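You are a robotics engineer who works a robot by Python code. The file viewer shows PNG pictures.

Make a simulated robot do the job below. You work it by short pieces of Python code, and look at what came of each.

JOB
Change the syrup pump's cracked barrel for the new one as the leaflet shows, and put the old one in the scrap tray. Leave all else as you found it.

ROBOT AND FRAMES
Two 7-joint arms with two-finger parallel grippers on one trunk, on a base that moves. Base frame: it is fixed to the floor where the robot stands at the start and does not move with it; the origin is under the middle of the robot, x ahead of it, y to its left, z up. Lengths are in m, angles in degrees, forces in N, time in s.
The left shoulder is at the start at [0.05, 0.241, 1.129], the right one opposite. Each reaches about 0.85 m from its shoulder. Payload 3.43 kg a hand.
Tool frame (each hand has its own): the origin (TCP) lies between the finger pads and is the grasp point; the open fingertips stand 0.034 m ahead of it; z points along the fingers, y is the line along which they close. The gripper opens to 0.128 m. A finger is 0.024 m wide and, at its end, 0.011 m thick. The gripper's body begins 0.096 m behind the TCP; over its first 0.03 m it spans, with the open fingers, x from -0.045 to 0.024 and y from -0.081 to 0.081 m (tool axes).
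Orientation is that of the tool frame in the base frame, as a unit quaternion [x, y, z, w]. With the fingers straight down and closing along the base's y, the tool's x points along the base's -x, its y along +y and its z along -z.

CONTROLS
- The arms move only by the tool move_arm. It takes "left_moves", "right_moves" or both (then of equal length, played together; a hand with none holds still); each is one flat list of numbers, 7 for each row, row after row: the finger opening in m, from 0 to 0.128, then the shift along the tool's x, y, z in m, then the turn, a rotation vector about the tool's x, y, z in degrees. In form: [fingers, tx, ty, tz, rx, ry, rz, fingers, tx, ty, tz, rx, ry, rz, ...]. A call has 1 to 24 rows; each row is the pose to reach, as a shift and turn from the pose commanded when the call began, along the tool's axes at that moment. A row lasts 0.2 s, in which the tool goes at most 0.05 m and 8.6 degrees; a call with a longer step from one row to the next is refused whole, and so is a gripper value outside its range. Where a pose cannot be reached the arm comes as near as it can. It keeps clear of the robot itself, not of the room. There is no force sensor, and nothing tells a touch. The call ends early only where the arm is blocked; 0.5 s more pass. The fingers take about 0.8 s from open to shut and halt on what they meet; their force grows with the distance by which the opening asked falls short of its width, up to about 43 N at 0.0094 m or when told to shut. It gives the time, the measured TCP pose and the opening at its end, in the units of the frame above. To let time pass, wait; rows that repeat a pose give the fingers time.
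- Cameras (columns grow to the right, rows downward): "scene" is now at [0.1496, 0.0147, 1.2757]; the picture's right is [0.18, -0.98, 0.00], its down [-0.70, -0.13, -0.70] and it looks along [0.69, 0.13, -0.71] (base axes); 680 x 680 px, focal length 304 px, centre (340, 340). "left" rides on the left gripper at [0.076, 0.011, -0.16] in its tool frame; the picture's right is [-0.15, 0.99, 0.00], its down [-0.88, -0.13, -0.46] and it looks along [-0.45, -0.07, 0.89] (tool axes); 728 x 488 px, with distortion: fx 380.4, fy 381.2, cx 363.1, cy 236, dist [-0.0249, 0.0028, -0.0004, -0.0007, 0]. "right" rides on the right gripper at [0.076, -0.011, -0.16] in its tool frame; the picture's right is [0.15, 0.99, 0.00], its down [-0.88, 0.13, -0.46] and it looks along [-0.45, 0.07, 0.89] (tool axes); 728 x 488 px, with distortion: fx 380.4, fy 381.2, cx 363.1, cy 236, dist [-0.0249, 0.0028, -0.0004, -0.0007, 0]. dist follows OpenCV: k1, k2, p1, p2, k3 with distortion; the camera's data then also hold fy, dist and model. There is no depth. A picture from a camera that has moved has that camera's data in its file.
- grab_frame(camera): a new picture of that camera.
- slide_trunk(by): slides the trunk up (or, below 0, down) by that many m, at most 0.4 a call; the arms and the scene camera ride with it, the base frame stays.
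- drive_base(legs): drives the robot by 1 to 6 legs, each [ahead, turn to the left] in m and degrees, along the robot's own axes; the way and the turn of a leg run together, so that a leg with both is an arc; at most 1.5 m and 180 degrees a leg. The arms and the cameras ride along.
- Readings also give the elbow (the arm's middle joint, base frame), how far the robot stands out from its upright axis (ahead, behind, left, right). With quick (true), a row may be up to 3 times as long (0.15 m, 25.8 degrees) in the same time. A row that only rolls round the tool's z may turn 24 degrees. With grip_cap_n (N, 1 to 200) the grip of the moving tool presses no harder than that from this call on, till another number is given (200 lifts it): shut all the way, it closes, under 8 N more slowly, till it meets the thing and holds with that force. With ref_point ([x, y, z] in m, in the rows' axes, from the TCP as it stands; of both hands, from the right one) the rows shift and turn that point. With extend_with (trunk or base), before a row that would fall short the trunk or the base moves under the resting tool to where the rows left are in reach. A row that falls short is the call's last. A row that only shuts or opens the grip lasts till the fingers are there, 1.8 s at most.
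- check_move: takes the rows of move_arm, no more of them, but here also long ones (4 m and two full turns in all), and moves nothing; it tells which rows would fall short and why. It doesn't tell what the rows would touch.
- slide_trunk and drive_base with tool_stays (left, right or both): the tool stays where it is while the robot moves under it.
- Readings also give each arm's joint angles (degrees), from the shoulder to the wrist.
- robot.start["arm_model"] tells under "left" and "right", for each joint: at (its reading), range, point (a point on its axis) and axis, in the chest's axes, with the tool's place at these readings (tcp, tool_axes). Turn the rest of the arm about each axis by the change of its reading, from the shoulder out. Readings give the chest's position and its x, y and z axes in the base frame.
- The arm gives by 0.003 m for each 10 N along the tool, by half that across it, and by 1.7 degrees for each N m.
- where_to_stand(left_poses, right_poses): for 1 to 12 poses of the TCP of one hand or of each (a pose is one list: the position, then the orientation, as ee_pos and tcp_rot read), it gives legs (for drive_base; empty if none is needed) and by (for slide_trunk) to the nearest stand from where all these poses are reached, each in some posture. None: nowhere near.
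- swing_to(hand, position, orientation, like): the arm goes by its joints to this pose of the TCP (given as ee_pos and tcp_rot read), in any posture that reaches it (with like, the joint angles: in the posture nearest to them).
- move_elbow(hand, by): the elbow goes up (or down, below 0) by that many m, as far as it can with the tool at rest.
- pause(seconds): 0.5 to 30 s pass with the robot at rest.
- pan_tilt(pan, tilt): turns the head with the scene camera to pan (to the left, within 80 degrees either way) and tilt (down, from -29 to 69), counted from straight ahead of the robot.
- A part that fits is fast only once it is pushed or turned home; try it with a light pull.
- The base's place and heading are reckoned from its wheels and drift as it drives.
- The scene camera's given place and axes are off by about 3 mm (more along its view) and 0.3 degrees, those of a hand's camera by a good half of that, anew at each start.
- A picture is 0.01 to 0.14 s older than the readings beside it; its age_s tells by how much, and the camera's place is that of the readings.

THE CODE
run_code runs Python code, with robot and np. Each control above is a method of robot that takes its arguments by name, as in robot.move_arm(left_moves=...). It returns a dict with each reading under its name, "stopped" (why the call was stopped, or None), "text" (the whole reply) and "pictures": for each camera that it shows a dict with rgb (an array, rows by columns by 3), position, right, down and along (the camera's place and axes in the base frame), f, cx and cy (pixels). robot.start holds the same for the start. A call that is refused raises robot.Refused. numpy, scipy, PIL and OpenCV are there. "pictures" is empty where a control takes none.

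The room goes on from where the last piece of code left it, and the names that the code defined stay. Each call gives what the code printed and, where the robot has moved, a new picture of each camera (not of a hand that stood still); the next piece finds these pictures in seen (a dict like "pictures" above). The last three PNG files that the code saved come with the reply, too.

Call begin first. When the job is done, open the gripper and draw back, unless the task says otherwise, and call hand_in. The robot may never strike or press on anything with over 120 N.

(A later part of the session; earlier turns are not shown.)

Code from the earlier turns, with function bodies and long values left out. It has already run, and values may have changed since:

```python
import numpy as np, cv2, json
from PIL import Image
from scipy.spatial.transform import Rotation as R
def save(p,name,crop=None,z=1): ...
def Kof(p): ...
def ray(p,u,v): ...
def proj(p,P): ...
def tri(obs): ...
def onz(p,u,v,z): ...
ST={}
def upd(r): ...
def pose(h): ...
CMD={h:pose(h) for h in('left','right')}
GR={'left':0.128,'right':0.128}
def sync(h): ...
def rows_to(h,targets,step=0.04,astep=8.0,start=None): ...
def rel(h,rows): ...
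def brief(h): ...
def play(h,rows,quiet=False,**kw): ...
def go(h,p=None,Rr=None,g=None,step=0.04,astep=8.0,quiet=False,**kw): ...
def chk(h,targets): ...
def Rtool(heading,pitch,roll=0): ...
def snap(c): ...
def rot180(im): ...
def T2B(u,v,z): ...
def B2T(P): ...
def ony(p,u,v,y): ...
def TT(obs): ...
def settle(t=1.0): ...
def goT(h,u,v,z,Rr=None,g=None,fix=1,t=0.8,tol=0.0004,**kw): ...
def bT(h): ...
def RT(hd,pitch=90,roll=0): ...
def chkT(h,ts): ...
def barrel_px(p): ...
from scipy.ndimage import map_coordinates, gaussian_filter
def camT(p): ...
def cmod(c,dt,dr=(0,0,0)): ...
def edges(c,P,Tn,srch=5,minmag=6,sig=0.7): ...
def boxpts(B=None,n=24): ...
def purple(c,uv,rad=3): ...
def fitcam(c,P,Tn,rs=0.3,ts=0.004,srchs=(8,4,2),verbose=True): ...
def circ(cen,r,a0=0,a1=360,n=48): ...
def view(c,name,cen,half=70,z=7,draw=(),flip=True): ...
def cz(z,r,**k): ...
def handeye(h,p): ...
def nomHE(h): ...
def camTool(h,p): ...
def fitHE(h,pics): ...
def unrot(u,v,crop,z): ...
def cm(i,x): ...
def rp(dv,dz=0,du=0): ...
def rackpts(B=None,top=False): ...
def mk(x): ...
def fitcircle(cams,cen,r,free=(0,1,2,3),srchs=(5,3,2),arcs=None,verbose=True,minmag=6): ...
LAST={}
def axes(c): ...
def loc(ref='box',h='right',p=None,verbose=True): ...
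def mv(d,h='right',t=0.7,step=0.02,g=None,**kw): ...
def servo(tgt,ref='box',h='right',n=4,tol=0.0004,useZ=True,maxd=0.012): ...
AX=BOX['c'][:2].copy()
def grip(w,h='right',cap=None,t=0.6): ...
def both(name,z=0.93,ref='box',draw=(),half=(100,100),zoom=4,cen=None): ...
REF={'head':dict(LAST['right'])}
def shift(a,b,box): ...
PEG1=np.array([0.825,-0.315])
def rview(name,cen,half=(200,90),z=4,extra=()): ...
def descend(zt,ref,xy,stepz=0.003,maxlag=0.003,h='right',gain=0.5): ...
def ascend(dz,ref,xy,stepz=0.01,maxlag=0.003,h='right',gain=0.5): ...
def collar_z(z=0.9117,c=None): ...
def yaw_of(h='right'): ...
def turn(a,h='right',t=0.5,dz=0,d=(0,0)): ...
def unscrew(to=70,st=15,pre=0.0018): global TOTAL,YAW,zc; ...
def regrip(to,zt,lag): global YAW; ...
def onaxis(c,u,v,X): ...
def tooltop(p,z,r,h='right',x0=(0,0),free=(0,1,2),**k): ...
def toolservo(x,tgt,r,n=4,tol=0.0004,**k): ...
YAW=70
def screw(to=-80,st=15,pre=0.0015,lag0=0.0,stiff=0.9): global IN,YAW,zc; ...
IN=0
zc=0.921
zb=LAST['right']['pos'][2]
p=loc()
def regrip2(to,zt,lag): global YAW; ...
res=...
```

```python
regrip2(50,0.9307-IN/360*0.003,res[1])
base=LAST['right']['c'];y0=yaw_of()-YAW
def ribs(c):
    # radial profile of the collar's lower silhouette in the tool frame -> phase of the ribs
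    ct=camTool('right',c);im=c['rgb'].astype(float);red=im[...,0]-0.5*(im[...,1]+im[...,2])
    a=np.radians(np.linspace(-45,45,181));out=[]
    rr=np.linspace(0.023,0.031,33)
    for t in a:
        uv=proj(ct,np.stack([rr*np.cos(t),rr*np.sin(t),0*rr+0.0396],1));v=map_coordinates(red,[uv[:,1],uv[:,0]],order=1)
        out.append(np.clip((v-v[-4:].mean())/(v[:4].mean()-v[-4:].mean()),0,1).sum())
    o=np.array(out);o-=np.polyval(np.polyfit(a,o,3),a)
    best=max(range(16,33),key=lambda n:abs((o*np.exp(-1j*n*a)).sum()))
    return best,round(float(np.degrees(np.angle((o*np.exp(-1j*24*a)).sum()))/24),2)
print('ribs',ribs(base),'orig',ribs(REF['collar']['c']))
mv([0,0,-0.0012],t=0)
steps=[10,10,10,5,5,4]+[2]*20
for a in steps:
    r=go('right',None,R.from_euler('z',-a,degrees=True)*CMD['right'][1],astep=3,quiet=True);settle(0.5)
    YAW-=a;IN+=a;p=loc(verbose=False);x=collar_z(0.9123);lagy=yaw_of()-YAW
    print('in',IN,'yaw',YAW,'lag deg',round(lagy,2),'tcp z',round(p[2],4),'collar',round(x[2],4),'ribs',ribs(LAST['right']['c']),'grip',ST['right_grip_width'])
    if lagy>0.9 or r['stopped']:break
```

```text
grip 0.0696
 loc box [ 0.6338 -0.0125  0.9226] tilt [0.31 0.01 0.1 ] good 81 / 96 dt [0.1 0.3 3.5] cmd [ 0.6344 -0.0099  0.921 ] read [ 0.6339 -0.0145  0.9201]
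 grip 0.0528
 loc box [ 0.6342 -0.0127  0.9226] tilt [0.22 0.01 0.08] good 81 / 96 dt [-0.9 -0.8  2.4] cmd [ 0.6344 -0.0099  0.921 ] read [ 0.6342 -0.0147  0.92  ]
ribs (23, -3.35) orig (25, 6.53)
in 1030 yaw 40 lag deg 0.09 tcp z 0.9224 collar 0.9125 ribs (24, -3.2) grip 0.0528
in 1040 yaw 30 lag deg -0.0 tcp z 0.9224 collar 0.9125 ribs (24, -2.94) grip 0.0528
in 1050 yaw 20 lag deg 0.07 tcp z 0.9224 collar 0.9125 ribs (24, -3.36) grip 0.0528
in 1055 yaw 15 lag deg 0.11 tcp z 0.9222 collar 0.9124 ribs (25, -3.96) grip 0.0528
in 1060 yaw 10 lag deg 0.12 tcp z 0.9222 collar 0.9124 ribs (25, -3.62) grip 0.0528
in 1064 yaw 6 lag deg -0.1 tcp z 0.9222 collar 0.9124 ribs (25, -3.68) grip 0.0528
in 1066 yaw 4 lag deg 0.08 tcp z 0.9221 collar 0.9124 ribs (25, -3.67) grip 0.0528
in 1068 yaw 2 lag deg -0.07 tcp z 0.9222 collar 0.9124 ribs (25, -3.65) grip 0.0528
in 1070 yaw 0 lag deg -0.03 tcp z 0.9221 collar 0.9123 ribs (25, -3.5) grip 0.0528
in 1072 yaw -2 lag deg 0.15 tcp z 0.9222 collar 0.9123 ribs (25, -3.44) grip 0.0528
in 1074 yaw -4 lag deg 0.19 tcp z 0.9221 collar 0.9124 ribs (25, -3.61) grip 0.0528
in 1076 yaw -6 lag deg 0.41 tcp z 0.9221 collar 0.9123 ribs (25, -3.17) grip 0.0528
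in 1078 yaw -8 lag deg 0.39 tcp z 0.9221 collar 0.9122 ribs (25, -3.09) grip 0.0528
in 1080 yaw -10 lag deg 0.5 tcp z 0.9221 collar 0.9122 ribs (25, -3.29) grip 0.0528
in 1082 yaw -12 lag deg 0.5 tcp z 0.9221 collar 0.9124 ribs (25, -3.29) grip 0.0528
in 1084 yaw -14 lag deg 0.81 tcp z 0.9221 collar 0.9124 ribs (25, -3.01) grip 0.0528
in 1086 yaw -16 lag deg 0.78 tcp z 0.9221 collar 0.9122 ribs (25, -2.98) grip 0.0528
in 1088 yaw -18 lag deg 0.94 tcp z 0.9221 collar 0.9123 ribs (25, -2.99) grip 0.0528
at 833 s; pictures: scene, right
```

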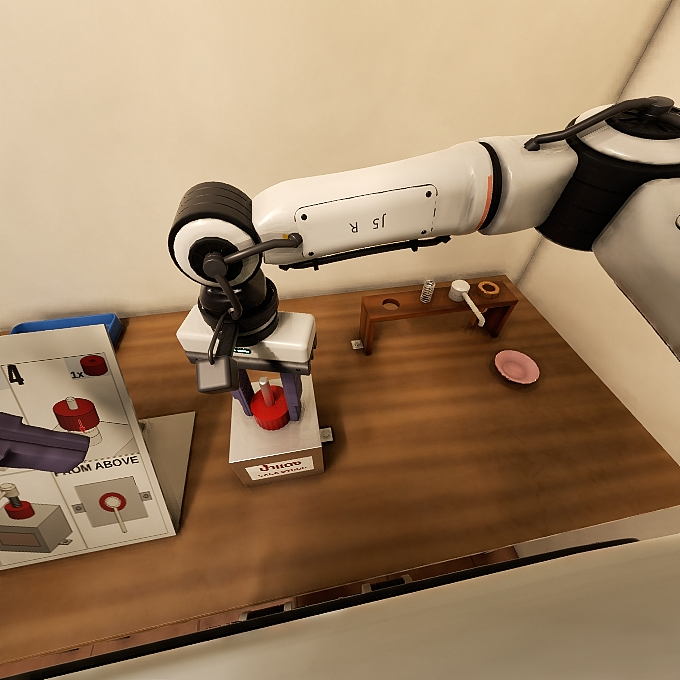

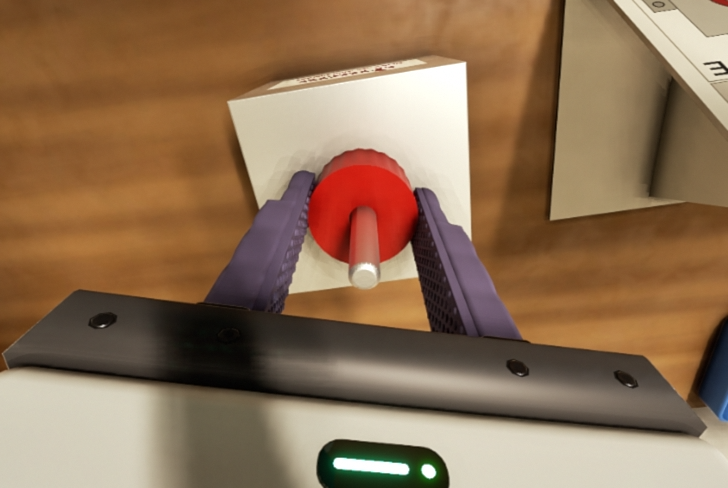

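```python
go('right',CMD['right'][0]+[0,0,0.0008],R.from_euler('z',0.8,degrees=True)*CMD['right'][1],quiet=True)
grip(0.072);loc();print(np.round(collar_z(),4))
mv([0,0,0.105],t=0)
go('right',None,RT(0),quiet=True);settle(0.7);loc()
both('a.png',0.935,half=(60,60),zoom=7,draw=[cz(0.9117,0.0268),cz(0.9645,0.006)])
print(fitcircle([LAST['right']['c'],LAST['lc']],[*AX,0.911],0.0268))
ROD=fitcircle([LAST['right']['c'],LAST['lc']],[*AX,0.9635],0.006,free=(0,1,2))
goT('right',0.78,-0.28,1.03,fix=0,t=0.5,g=0.038)
goT('right',0.8255,-0.311,0.996,fix=0)
servo([*REF['spring_parked']['pos']],'rack',n=2,tol=0.0008)
Image.fromarray(np.hstack([view(REF['spring_parked']['c'],None,[*PEG1,0.91],(45,45),8),view(LAST['right']['c'],None,[*PEG1,0.91],(45,45),8)])).save('b.png')
```

```text
grip 0.0717
 loc box [ 0.634  -0.0117  0.9221] tilt [ 0.15 -0.2   0.1 ] good 72 / 96 dt [0.4 2.9 1.8] cmd [ 0.6344 -0.0099  0.9206] read [ 0.6348 -0.0134  0.9185]
[ 0.6338 -0.0125  0.9123  0.0268]
 loc box [ 0.6341 -0.0119  1.0272] tilt [ 0.26 -0.1   0.13] good 87 / 96 dt [-2.3  0.5  2.5] cmd [ 0.6344 -0.0099  1.0256] read [ 0.6331 -0.0139  1.0229]
circle [ 0.634  -0.0127  0.9118  0.0268] med 0.14 n 90
[ 0.6339816  -0.01267533  0.91176986  0.02678212]
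circle [ 0.6342 -0.0122  0.9637  0.006 ] med 0.31 n 80
right T [ 0.7799 -0.2881  1.0285] err mm [-0.1 -8.1 -1.5] rot err [ 0.25 -0.07 -0.08] grip 0.0376 J [104.6, 39.4, -88.6, 81.7, -80.1, 101.9, -136.8] elb [ 0.55 -0.48  1.2 ] t 841.2
right T [ 0.8232 -0.3171  0.9966] err mm [-2.3 -6.1  0.6] rot err [ 0.27 -0.18 -0.08] grip 0.0376 J [100.9, 36.8, -90.1, 69.9, -83.8, 98.8, -146.8] elb [ 0.57 -0.46  1.18] t 842.9
 loc rack [ 0.8248 -0.3171  0.9964] tilt [ 0.22 -0.18  0.16] good 116 / 160 dt [ 0.6 -2.2 -0.9] cmd [ 0.8255 -0.311   0.996 ] read [ 0.8232 -0.3171  0.9966]
 loc rack [ 0.8267 -0.3167  0.995 ] tilt [ 0.26 -0.04  0.19] good 114 / 160 dt [ 1.  -1.1  0.4] cmd [ 0.8277 -0.31    0.9956] read [ 0.8258 -0.3153  0.9954]
at 844 s; pictures: scene, right, a.png, b.png
```

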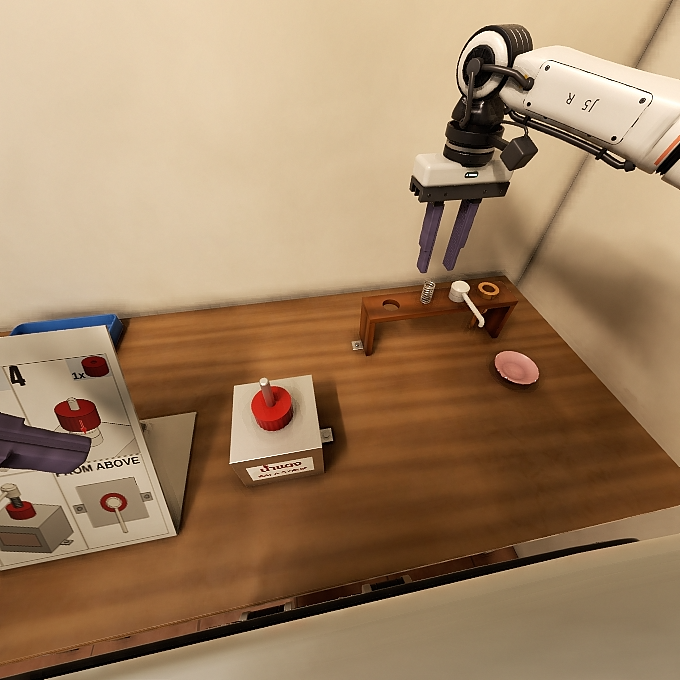

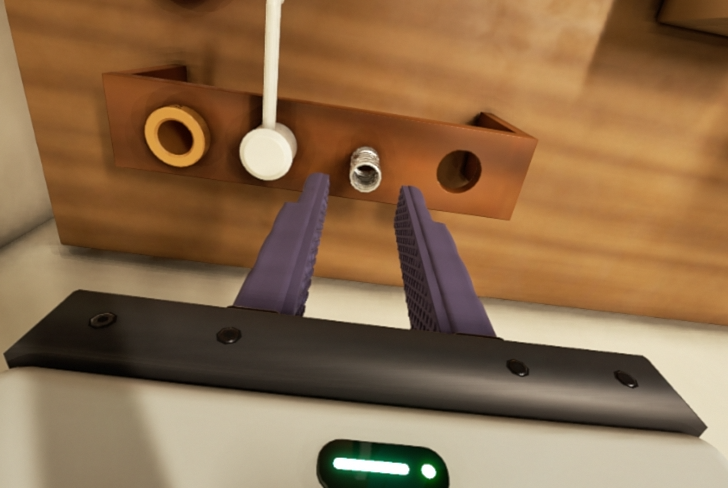

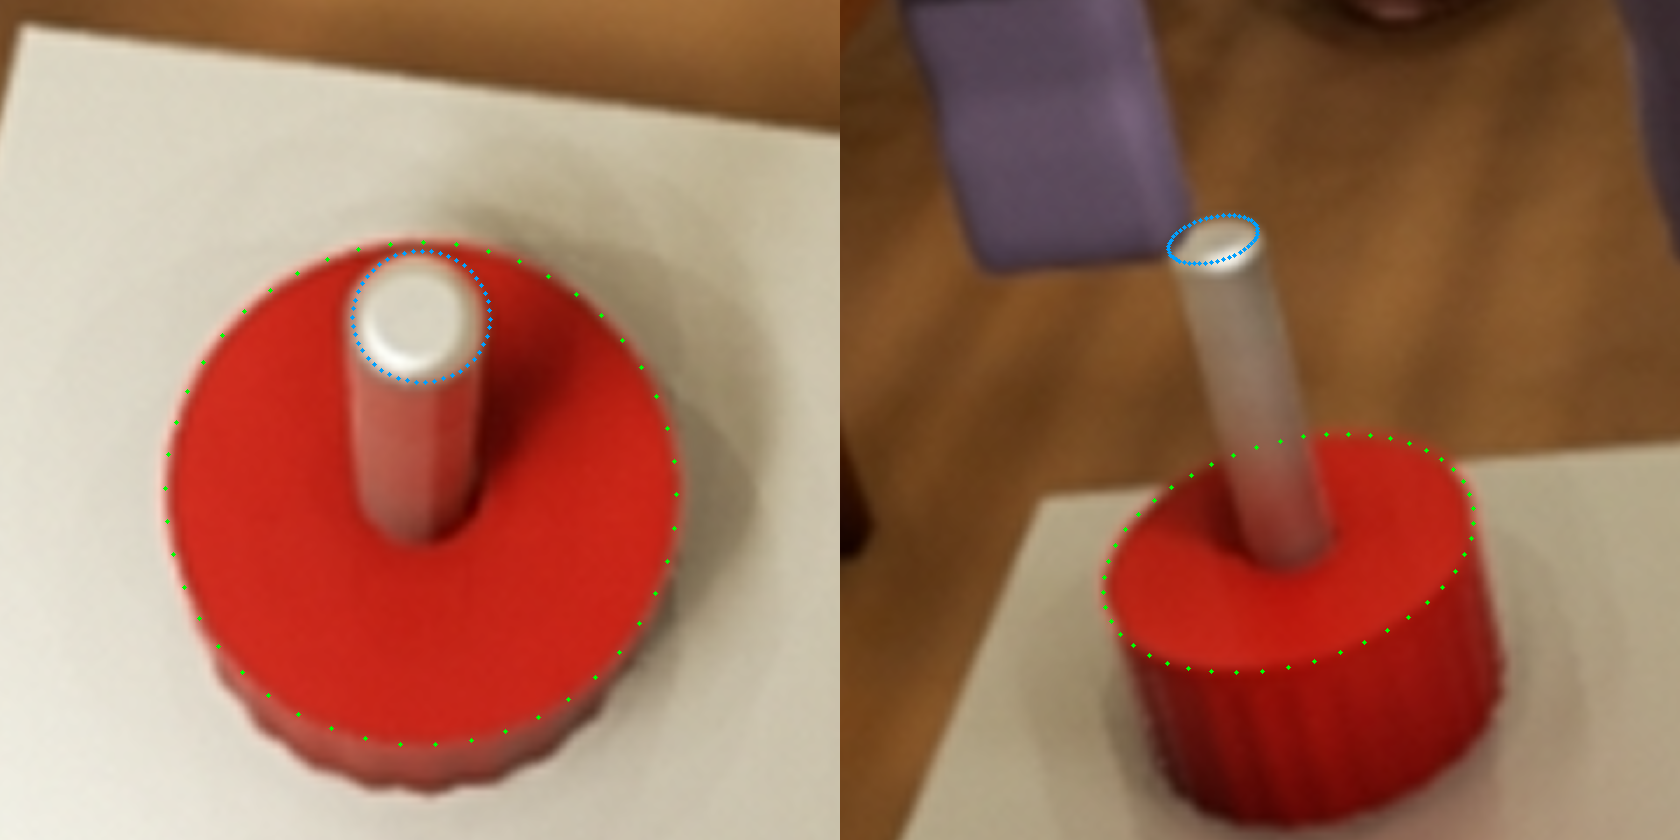

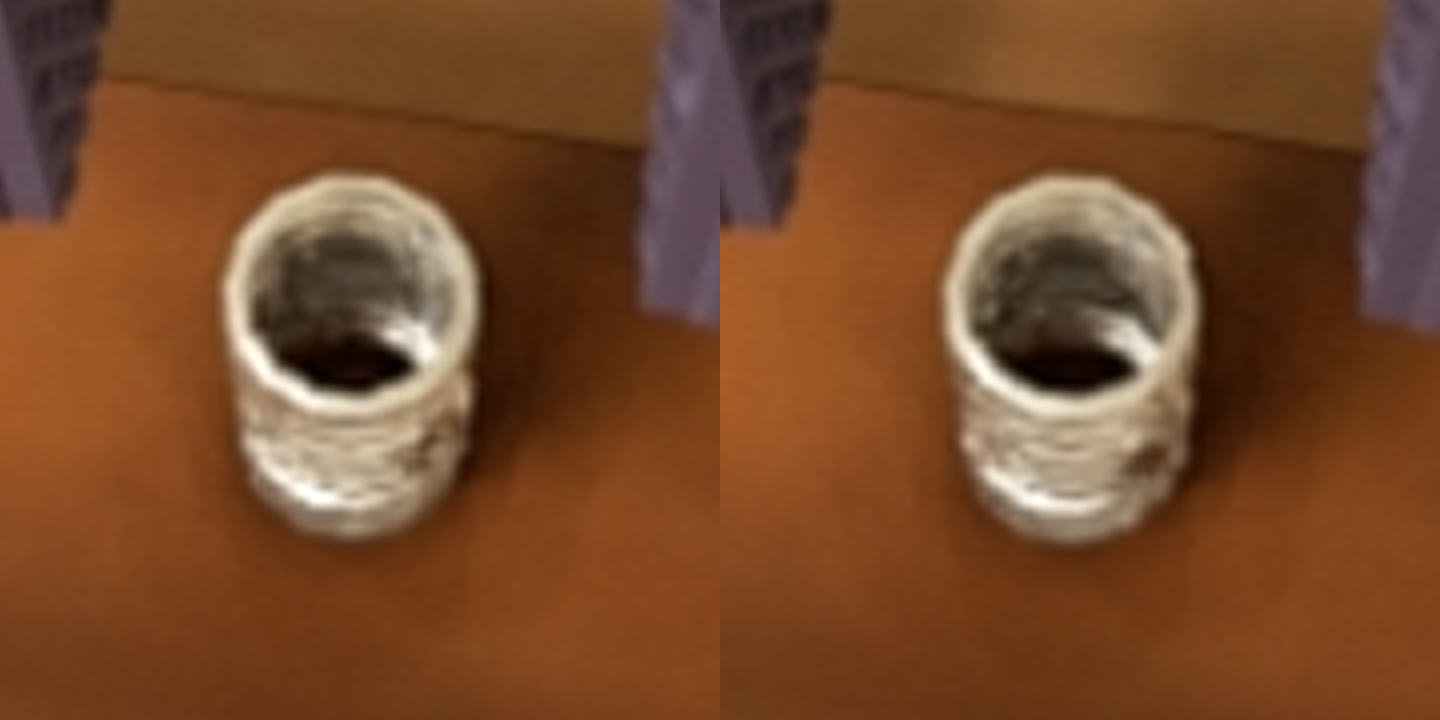

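```python
T=REF['spring_peg']['pos']
mv([T[0]-0.8267,T[1]+0.3167,0.936-0.995])
servo(T,'rack',n=4,tol=0.0004)
grip(0.0,cap=15,t=0.8);loc('rack')
print(shift(REF['spring_peg']['c']['rgb'],LAST['right']['c']['rgb'],(349,178,377,236)))
ascend(0.016,'rack',T[:2],stepz=0.008)
mv([0,0,0.06],t=0)
goT('right',0.78,-0.26,1.04,fix=0,t=0.5)
goT('right',0.635,-0.0095,1.035,fix=0)
XY=ROD[:2]+[0.0002,0]
servo([*XY,1.03],n=1,tol=0.001)
mv([0,0,1.019-LAST['right']['pos'][2]])
p=servo([*XY,1.019],n=3,tol=0.0006)
print(shift(REF['spring_free']['c']['rgb'],LAST['right']['c']['rgb'],(349,178,377,236)))
both('a.png',0.965,half=(55,55),zoom=7.5,draw=[circ([p[0]-0.0003,p[1],p[2]-0.0485],0.01)[0]])
```

```text
loc rack [ 0.826  -0.3124  0.9352] tilt [ 0.05 -0.18  0.11] good 135 / 160 dt [ 0.5 -1.4 -0.7] cmd [ 0.8268 -0.3081  0.9366] read [ 0.8249 -0.3122  0.9347]
 loc rack [ 0.8268 -0.3139  0.9332] tilt [ 0.17 -0.13  0.17] good 135 / 160 dt [-0.4 -1.5 -1. ] cmd [ 0.8267 -0.3104  0.9348] read [ 0.8269 -0.3129  0.9324]
 loc rack [ 0.8259 -0.3153  0.9332] tilt [ 0.18 -0.12  0.16] good 134 / 160 dt [-0.2 -1.2 -0.1] cmd [ 0.8259 -0.3111  0.9349] read [ 0.8247 -0.3156  0.9323]
 loc rack [ 0.8259 -0.3152  0.9332] tilt [ 0.18 -0.13  0.17] good 134 / 160 dt [-0.2 -1.2 -0.2] cmd [ 0.8258 -0.3107  0.935 ] read [ 0.8247 -0.3154  0.9323]
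 grip 0.0197
 loc rack [ 0.8259 -0.3153  0.9331] tilt [ 0.18 -0.11  0.15] good 136 / 160 dt [-0.2 -1.2 -0.2] cmd [ 0.8258 -0.3107  0.935 ] read [ 0.8247 -0.3156  0.9323]
(array([0., 0.]), 0.99)
 loc rack [ 0.8249 -0.315   0.9404] tilt [ 0.14 -0.17  0.14] good 134 / 160 dt [ 0.6 -0.4 -0.5] cmd [ 0.8257 -0.3105  0.943 ] read [ 0.8237 -0.314   0.9399]
   lag mm 0.8
 loc rack [ 0.8258 -0.3153  0.9485] tilt [ 0.18 -0.22  0.14] good 132 / 160 dt [ 0.5 -0.8 -0. ] cmd [ 0.8262 -0.3104  0.951 ] read [ 0.8256 -0.3144  0.948 ]
   lag mm 0.6
right T [ 0.7785 -0.2646  1.0363] err mm [-1.5 -4.6 -3.7] rot err [0.09 0.13 0.03] grip 0.0197 J [105.2, 36.3, -88.0, 81.0, -79.3, 102.8, -134.3] elb [ 0.56 -0.46  1.2 ] t 856.9
right T [ 0.6324 -0.0156  1.0351] err mm [-2.6 -6.1  0.1] rot err [0.07 0.25 0.05] grip 0.0197 J [107.8, 7.2, -84.2, 94.0, -71.5, 96.5, -91.6] elb [ 0.6  -0.31  1.23] t 859.7
 loc box [ 0.6318 -0.0143  1.038 ] tilt [0.1  0.09 0.12] good 74 / 96 dt [-1.4  1.9  2.7] cmd [ 0.635  -0.0095  1.035 ] read [ 0.6324 -0.0156  1.0351]
 loc box [ 0.636  -0.0108  1.0304] tilt [0.01 0.18 0.16] good 75 / 96 dt [0.7 2.  2.4] cmd [ 0.6376 -0.0074  1.027 ] read [ 0.6352 -0.0129  1.0274]
 loc box [ 0.6361 -0.0108  1.0183] tilt [0.02 0.17 0.13] good 74 / 96 dt [-0.1  0.8  3. ] cmd [ 0.6376 -0.0074  1.0156] read [ 0.6376 -0.0122  1.0151]
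 loc box [ 0.6357 -0.0118  1.0195] tilt [-0.01  0.11  0.11] good 76 / 96 dt [-1.1  0.5  1.6] cmd [ 0.6359 -0.0088  1.0164] read [ 0.6362 -0.0134  1.0169]
 loc box [ 0.6338 -0.0115  1.0185] tilt [0.04 0.14 0.14] good 74 / 96 dt [-0.7 -0.1  2.7] cmd [ 0.6348 -0.0091  1.016 ] read [ 0.6345 -0.0135  1.0158]
 loc box [ 0.6344 -0.0121  1.0184] tilt [0.07 0.18 0.14] good 74 / 96 dt [-0.9  1.4  1.7] cmd [ 0.6352 -0.0097  1.0164] read [ 0.6354 -0.0137  1.0144]
(array([0., 0.]), 0.97)
at 866 s; pictures: scene, right, a.png
```

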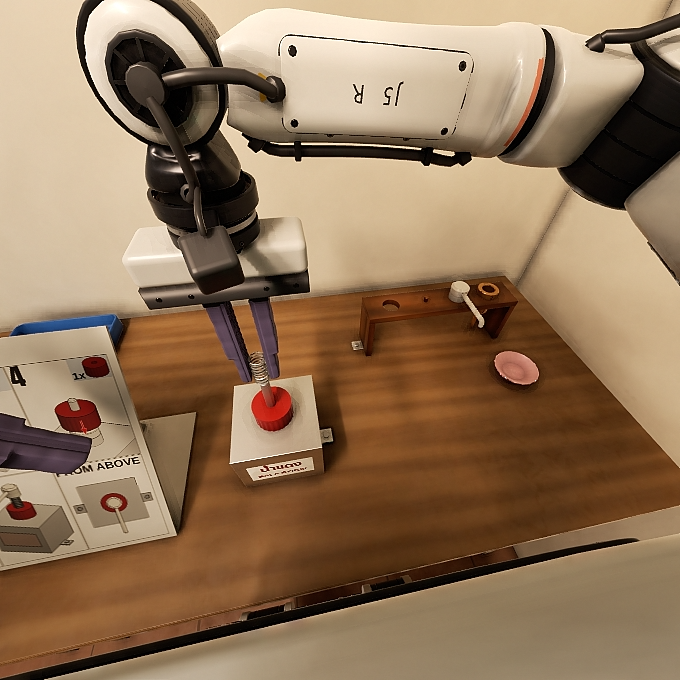

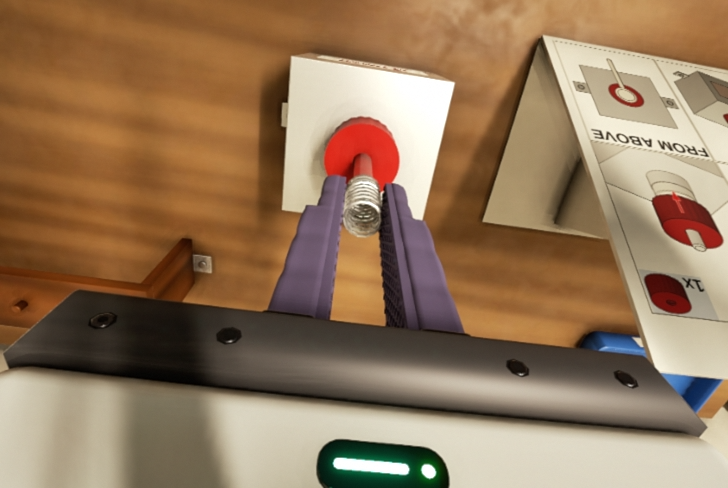

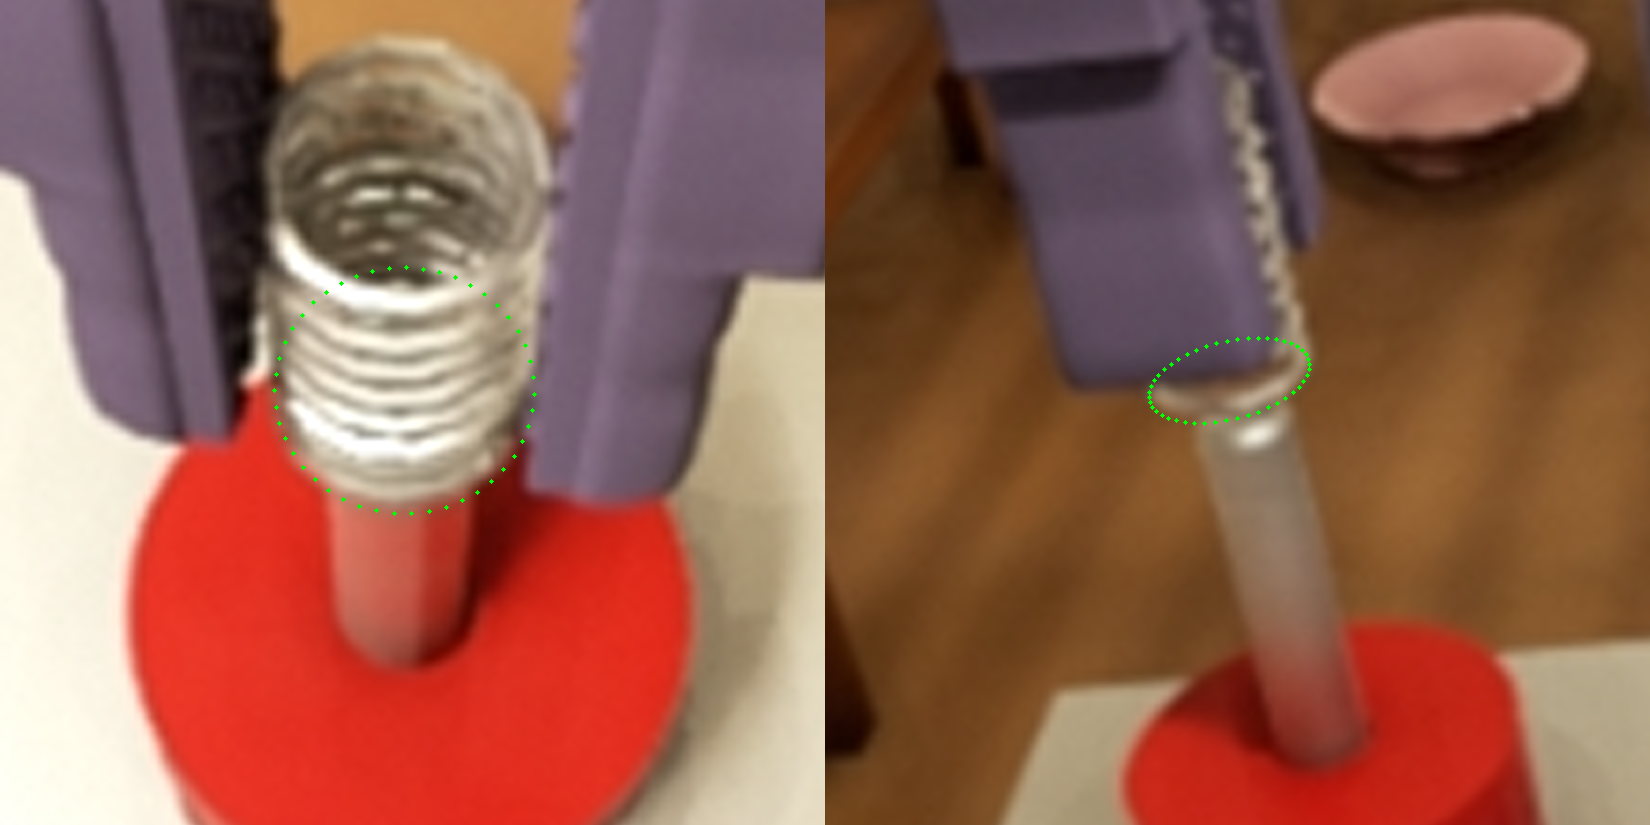

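```python
import inspect
print(XY, ROD, GR)
print(loc('box'))
```

```text
[ 0.63437599 -0.01220007] [ 0.63417599 -0.01220007  0.9636677   0.006     ] {'left': 0.0, 'right': 0.0}
 loc box [ 0.6345 -0.0121  1.0184] tilt [0.06 0.18 0.14] good 74 / 96 dt [-0.9  1.4  1.7] cmd [ 0.6352 -0.0097  1.0164] read [ 0.6354 -0.0137  1.0144]
[ 0.63445069 -0.01212936  1.01837761]
at 866 s; pictures: none, as the robot has not moved
```

```python
ok=descend(1.003,'box',XY,stepz=0.003,maxlag=0.002)
both('a.png',z=0.96,half=(110,130),zoom=3)
```

```text
loc box [ 0.6343 -0.0123  1.0155] tilt [0.13 0.13 0.15] good 73 / 96 dt [-1.3  1.6  2.6] cmd [ 0.6352 -0.0097  1.0134] read [ 0.6335 -0.0144  1.012 ]
   lag mm 0.2
 loc box [ 0.6346 -0.012   1.0124] tilt [0.03 0.2  0.13] good 75 / 96 dt [-1.   1.2  3.2] cmd [ 0.6353 -0.0097  1.0104] read [ 0.6351 -0.0135  1.0081]
   lag mm -0.0
 loc box [ 0.6335 -0.012   1.0092] tilt [0.12 0.15 0.14] good 74 / 96 dt [-1.   1.1  3.1] cmd [ 0.6351 -0.0098  1.0074] read [ 0.6337 -0.0131  1.006 ]
   lag mm -0.1
 loc box [ 0.6346 -0.012   1.0063] tilt [0.04 0.2  0.17] good 73 / 96 dt [-0.5  1.3  2.4] cmd [ 0.6355 -0.0099  1.0044] read [ 0.6342 -0.0134  1.0034]
   lag mm -0.1
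 loc box [ 0.6352 -0.0126  1.0023] tilt [0.18 0.2  0.15] good 72 / 96 dt [0.7 0.1 3.3] cmd [ 0.6354 -0.01    1.0014] read [ 0.6357 -0.0151  0.9995]
   lag mm -1.1
 loc box [ 0.6352 -0.0126  1.0023] tilt [0.18 0.21 0.15] good 72 / 96 dt [ 0.7 -0.   3.3] cmd [ 0.635  -0.0098  1.001 ] read [ 0.6357 -0.0151  0.9995]
   lag mm -0.7
at 873 s; pictures: scene, right, a.png
```

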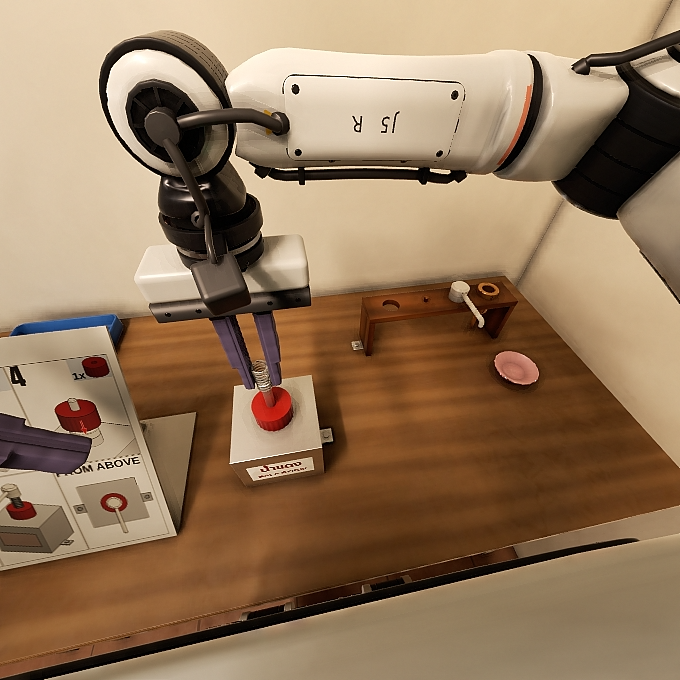

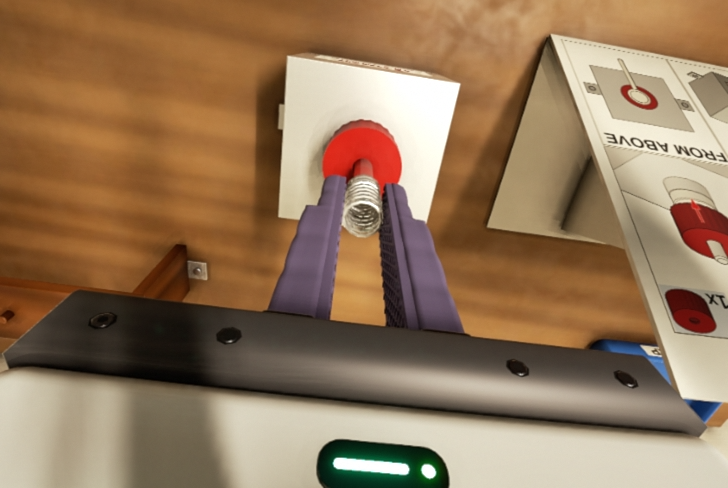

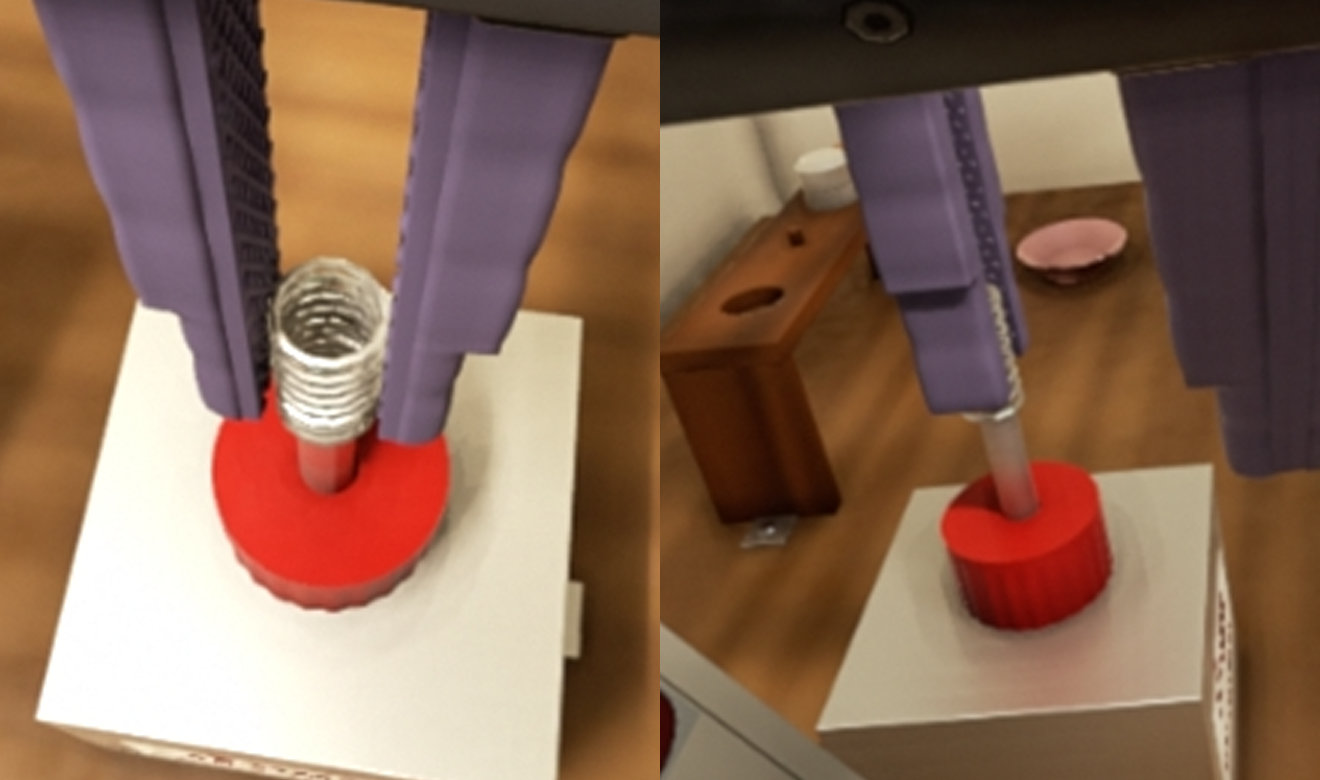

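```python
ok=descend(0.967,'box',XY,stepz=0.009,maxlag=0.0025)
if ok: ok=descend(0.9598,'box',XY,stepz=0.0035,maxlag=0.002)
both('a.png',z=0.94,half=(110,130),zoom=3)
```

```text
loc box [ 0.6341 -0.012   0.9933] tilt [0.09 0.26 0.16] good 75 / 96 dt [-0.   1.2  3.3] cmd [ 0.6346 -0.0097  0.992 ] read [ 0.6354 -0.0128  0.9902]
   lag mm -0.0
 loc box [ 0.6345 -0.0121  0.9832] tilt [0.06 0.24 0.16] good 77 / 96 dt [-1.5  1.4  1.8] cmd [ 0.6348 -0.0098  0.983 ] read [ 0.6349 -0.0135  0.98  ]
   lag mm -1.1
 loc box [ 0.6343 -0.012   0.9748] tilt [0.01 0.1  0.16] good 74 / 96 dt [-0.7  0.2  3.3] cmd [ 0.6347 -0.0098  0.974 ] read [ 0.6337 -0.0134  0.9712]
   lag mm -0.5
 loc box [ 0.6334 -0.0118  0.9672] tilt [0.04 0.11 0.15] good 74 / 96 dt [0.1 1.5 2. ] cmd [ 0.6347 -0.0099  0.9657] read [ 0.6338 -0.0145  0.9645]
   lag mm 0.2
 loc box [ 0.6334 -0.0119  0.9642] tilt [0.05 0.09 0.14] good 74 / 96 dt [0.1 1.2 2.5] cmd [ 0.6352 -0.0101  0.9622] read [ 0.6329 -0.0136  0.9605]
   lag mm 0.5
 loc box [ 0.6346 -0.0111  0.96  ] tilt [0.13 0.08 0.14] good 75 / 96 dt [-1.1  2.   2.2] cmd [ 0.6356 -0.0103  0.9587] read [ 0.6349 -0.0137  0.9572]
   lag mm -0.2
 loc box [ 0.6345 -0.0121  0.9601] tilt [0.09 0.15 0.12] good 75 / 96 dt [-1.1  0.9  3.1] cmd [ 0.6355 -0.0108  0.9583] read [ 0.6347 -0.0138  0.9565]
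   lag mm 0.3
at 882 s; pictures: scene, right, a.png
```

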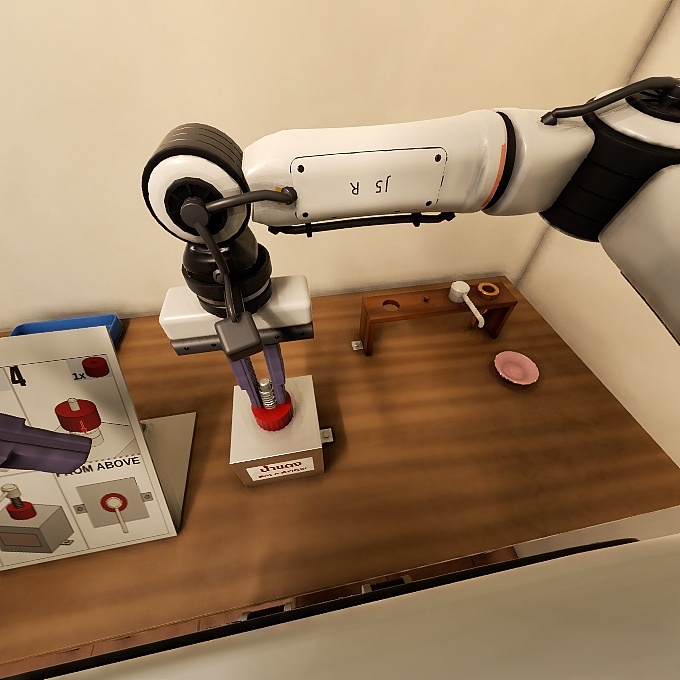

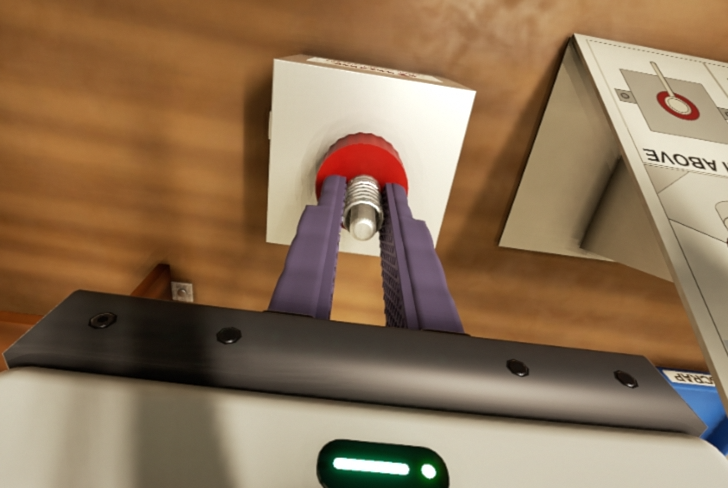

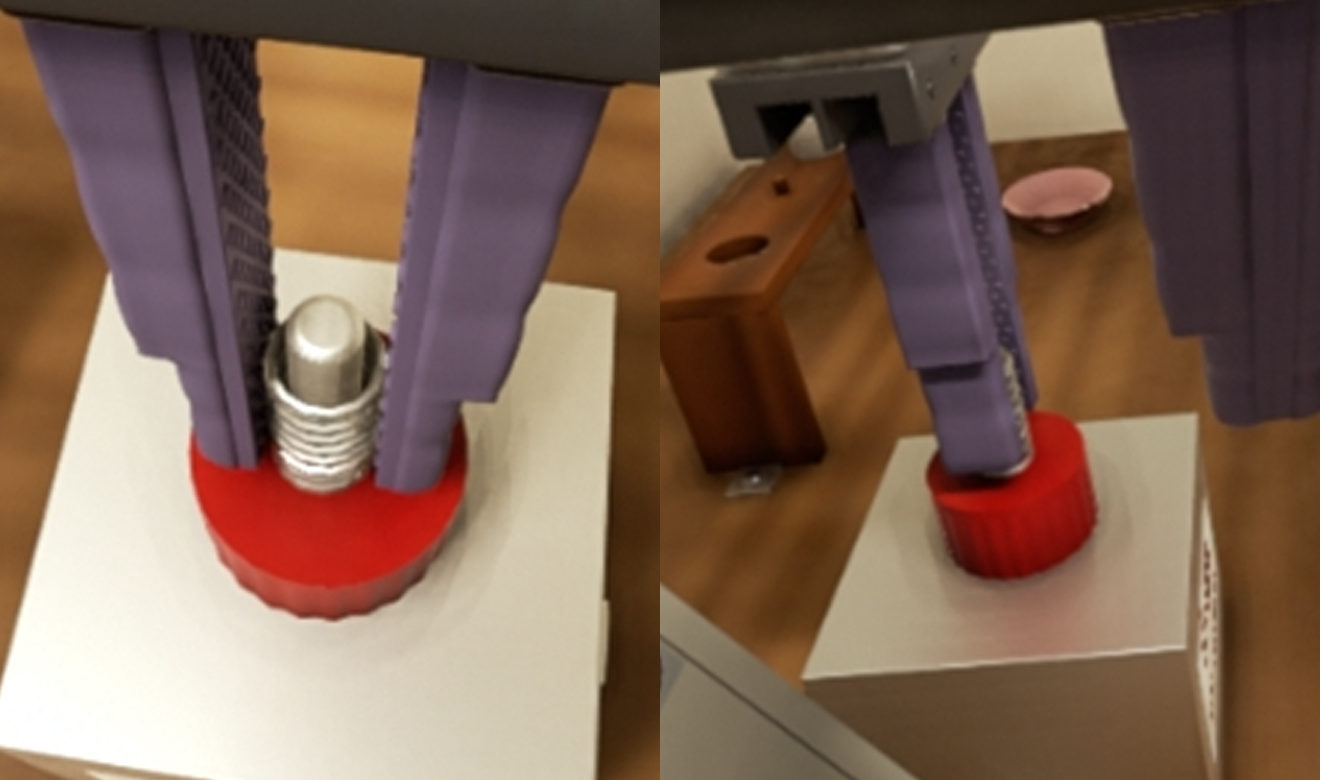

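```python
grip(0.038)
mv([0,0,0.075],step=0.02)
loc('box')
print(REF.keys())
print({k:(type(v), (v.get('pos') if isinstance(v,dict) else None)) for k,v in REF.items()})
both('a.png',z=0.94,half=(110,130),zoom=3)
```

```text
grip 0.038
 loc box [ 0.6346 -0.0116  1.0356] tilt [0.03 0.18 0.11] good 78 / 96 dt [0.3 1.3 1.9] cmd [ 0.6355 -0.0108  1.0333] read [ 0.6345 -0.0138  1.0326]
dict_keys(['head', 'head_l', 'nohead_l', 'head_peg', 'head_parked', 'nohead', 'spring', 'spring_free', 'nospring_l', 'spring_peg', 'spring_parked', 'nospring', 'collar', 'collar_free', 'collar_table', 'collar_open', 'nocollar', 'oldb', 'oldb_mid', 'oldb_mid_l', 'oldb_free', 'oldb_free_l', 'oldb_hole', 'oldb_parked', 'newb', 'newb_in', 'newb_in_l', 'pist', 'pist_free'])
{'head': (<class 'dict'>, array([ 0.63394087, -0.0125198 ,  0.99066364])), 'head_l': (<class 'dict'>, None), 'nohead_l': (<class 'dict'>, None), 'head_peg': (<class 'dict'>, array([ 0.82423399, -0.38032723,  0.92332647])), 'head_parked': (<class 'dict'>, array([ 0.82488387, -0.38033938,  0.97118029])), 'nohead': (<class 'dict'>, array([ 0.63412594, -0.01132448,  1.03041671])), 'spring': (<class 'dict'>, array([ 0.63438548, -0.01246307,  0.95992687])), 'spring_free': (<class 'dict'>, array([ 0.63483552, -0.0123414 ,  1.02504988])), 'nospring_l': (<class 'dict'>, None), 'spring_peg': (<class 'dict'>, array([ 0.82581341, -0.31478551,  0.93333918])), 'spring_parked': (<class 'dict'>, array([ 0.8269992 , -0.31608653,  0.99602398])), 'nospring': (<class 'dict'>, array([ 0.63516821, -0.01213666,  1.03027226])), 'collar': (<class 'dict'>, array([ 0.63384039, -0.01266549,  0.92136127])), 'collar_free': (<class 'dict'>, array([ 0.63263045, -0.01194796,  1.01868904])), 'collar_table': (<class 'dict'>, None), 'collar_open': (<class 'dict'>,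 None), 'nocollar': (<class 'dict'>, array([ 0.63509301, -0.01364481,  1.02840281])), 'oldb': (<class 'dict'>, array([ 0.63366032, -0.01231268,  0.93494097])), 'oldb_mid': (<class 'dict'>, array([ 0.6336005 , -0.01274334,  0.98884791])), 'oldb_mid_l': (<class 'dict'>, None), 'oldb_free': (<class 'dict'>, array([ 0.63225261, -0.01208203,  1.0585465 ])), 'oldb_free_l': (<class 'dict'>, None), 'oldb_hole': (<class 'dict'>, array([ 0.82426851, -0.44504299,  0.92462126])), 'oldb_parked': (<class 'dict'>, array([ 0.82699616, -0.44625487,  1.01380169])), 'newb': (<class 'dict'>, array([ 0.82439121, -0.24540758,  0.923388  ])), 'newb_in': (<class 'dict'>, array([ 0.6331651 , -0.01306695,  1.00496027])), 'newb_in_l': (<class 'dict'>, None), 'pist': (<class 'dict'>, array([ 0.82498545, -0.44510436,  0.94912412])), 'pist_free': (<class 'dict'>, array([ 0.82476324, -0.44458555,  1.01940897]))}
at 885 s; pictures: scene, right, a.png
```

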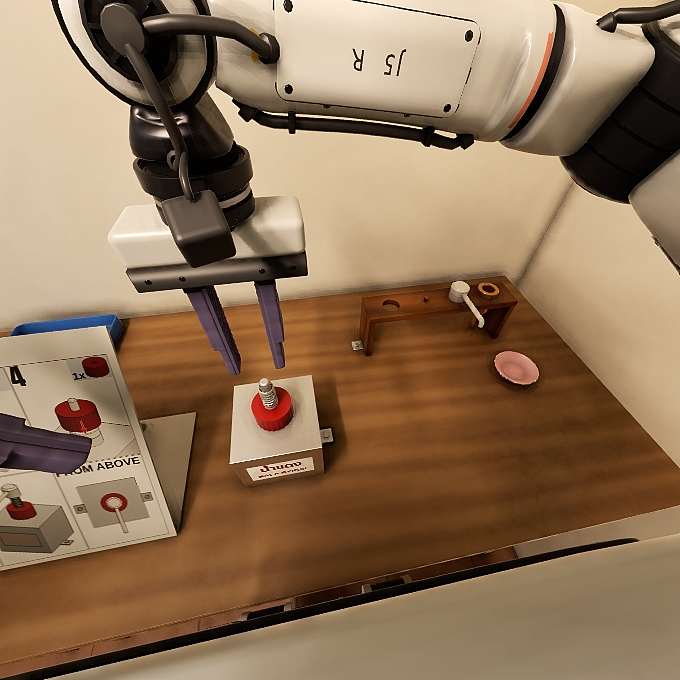

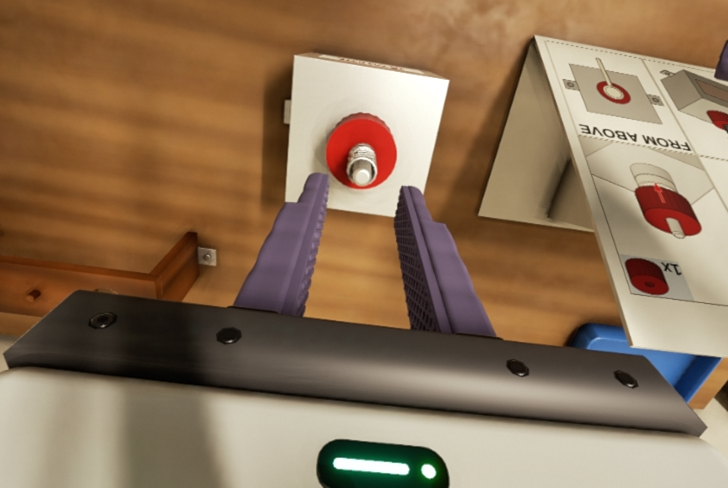

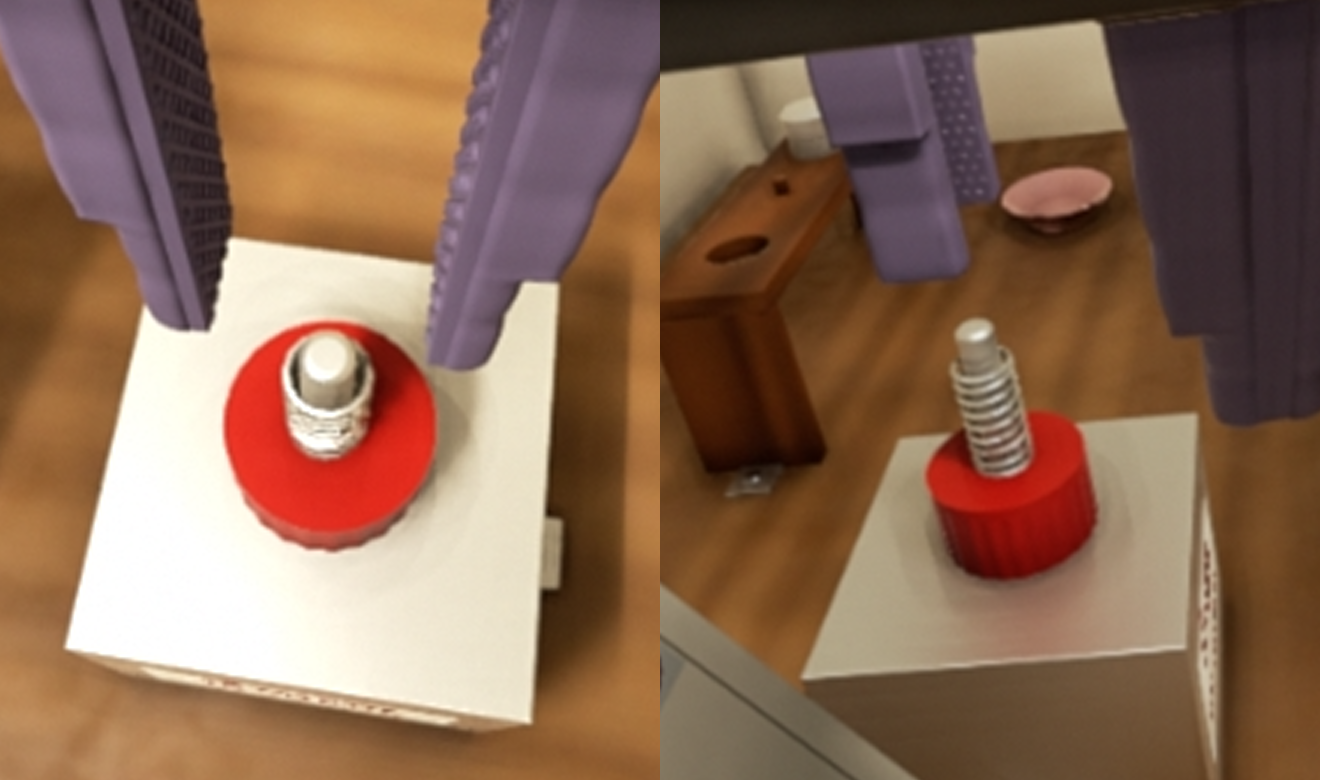

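```python
def cam_of(x): return x['c'] if 'c' in x else x
cen=[*AX,0.94]
a=view(cam_of(REF['nohead']),None,cen,(60,70),5,());b=view(LAST['right']['c'],None,cen,(60,70),5,())
c=view(cam_of(REF['nohead_l']),None,cen,(60,70),5,());d=view(LAST['lc'],None,cen,(60,70),5,())
Image.fromarray(np.vstack([np.hstack([a,b]),np.hstack([c,d])])).save('b.png')
REF['spring_back']=dict(LAST['right'])
goT('right',0.78,-0.28,1.03,RT(0),g=0.048,fix=0,t=0.5)
goT('right',0.825,-0.376,0.985,RT(0),fix=0,t=0.8)
servo([0.8242,-0.3803,0.985],'rack')
rview('a.png',[0.825,-0.38,0.91],(110,110),4)
```

```text
right T [ 0.7766 -0.285   1.0303] err mm [-3.4 -5.   0.3] rot err [ 0.    0.   -0.08] grip 0.0479 J [104.2, 39.2, -87.6, 82.5, -80.3, 102.7, -135.8] elb [ 0.56 -0.47  1.2 ] t 887.7
right T [ 0.8227 -0.379   0.983 ] err mm [-2.3 -3.  -2. ] rot err [-0.02  0.11 -0.08] grip 0.0479 J [99.1, 42.8, -89.4, 68.5, -86.2, 98.8, -154.4] elb [ 0.55 -0.49  1.17] t 889.5
 loc rack [ 0.8233 -0.3797  0.9837] tilt [-0.04  0.13  0.1 ] good 123 / 160 dt [ 0.2 -1.6 -1. ] cmd [ 0.825 -0.376  0.985] read [ 0.8227 -0.379   0.983 ]
 loc rack [ 0.8243 -0.3797  0.9848] tilt [-0.03  0.12  0.13] good 130 / 160 dt [-0.7 -2.  -0.2] cmd [ 0.8259 -0.3766  0.9863] read [ 0.8227 -0.3788  0.9838]
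 loc rack [ 0.8241 -0.3808  0.9848] tilt [-0.02  0.12  0.1 ] good 124 / 160 dt [ 0.6 -0.6  0.8] cmd [ 0.8258 -0.3771  0.9865] read [ 0.8237 -0.3799  0.9846]
 loc rack [ 0.8248 -0.3808  0.9852] tilt [-0.05  0.19  0.11] good 125 / 160 dt [-0.3 -0.4  0.4] cmd [ 0.8259 -0.3767  0.9866] read [ 0.8236 -0.3802  0.9844]
 loc rack [ 0.8248 -0.38    0.9851] tilt [-0.01  0.09  0.13] good 125 / 160 dt [-0.1 -1.2 -0.9] cmd [ 0.8254 -0.3763  0.9865] read [ 0.8239 -0.3785  0.9841]
at 894 s; pictures: scene, right, b.png, a.png
```

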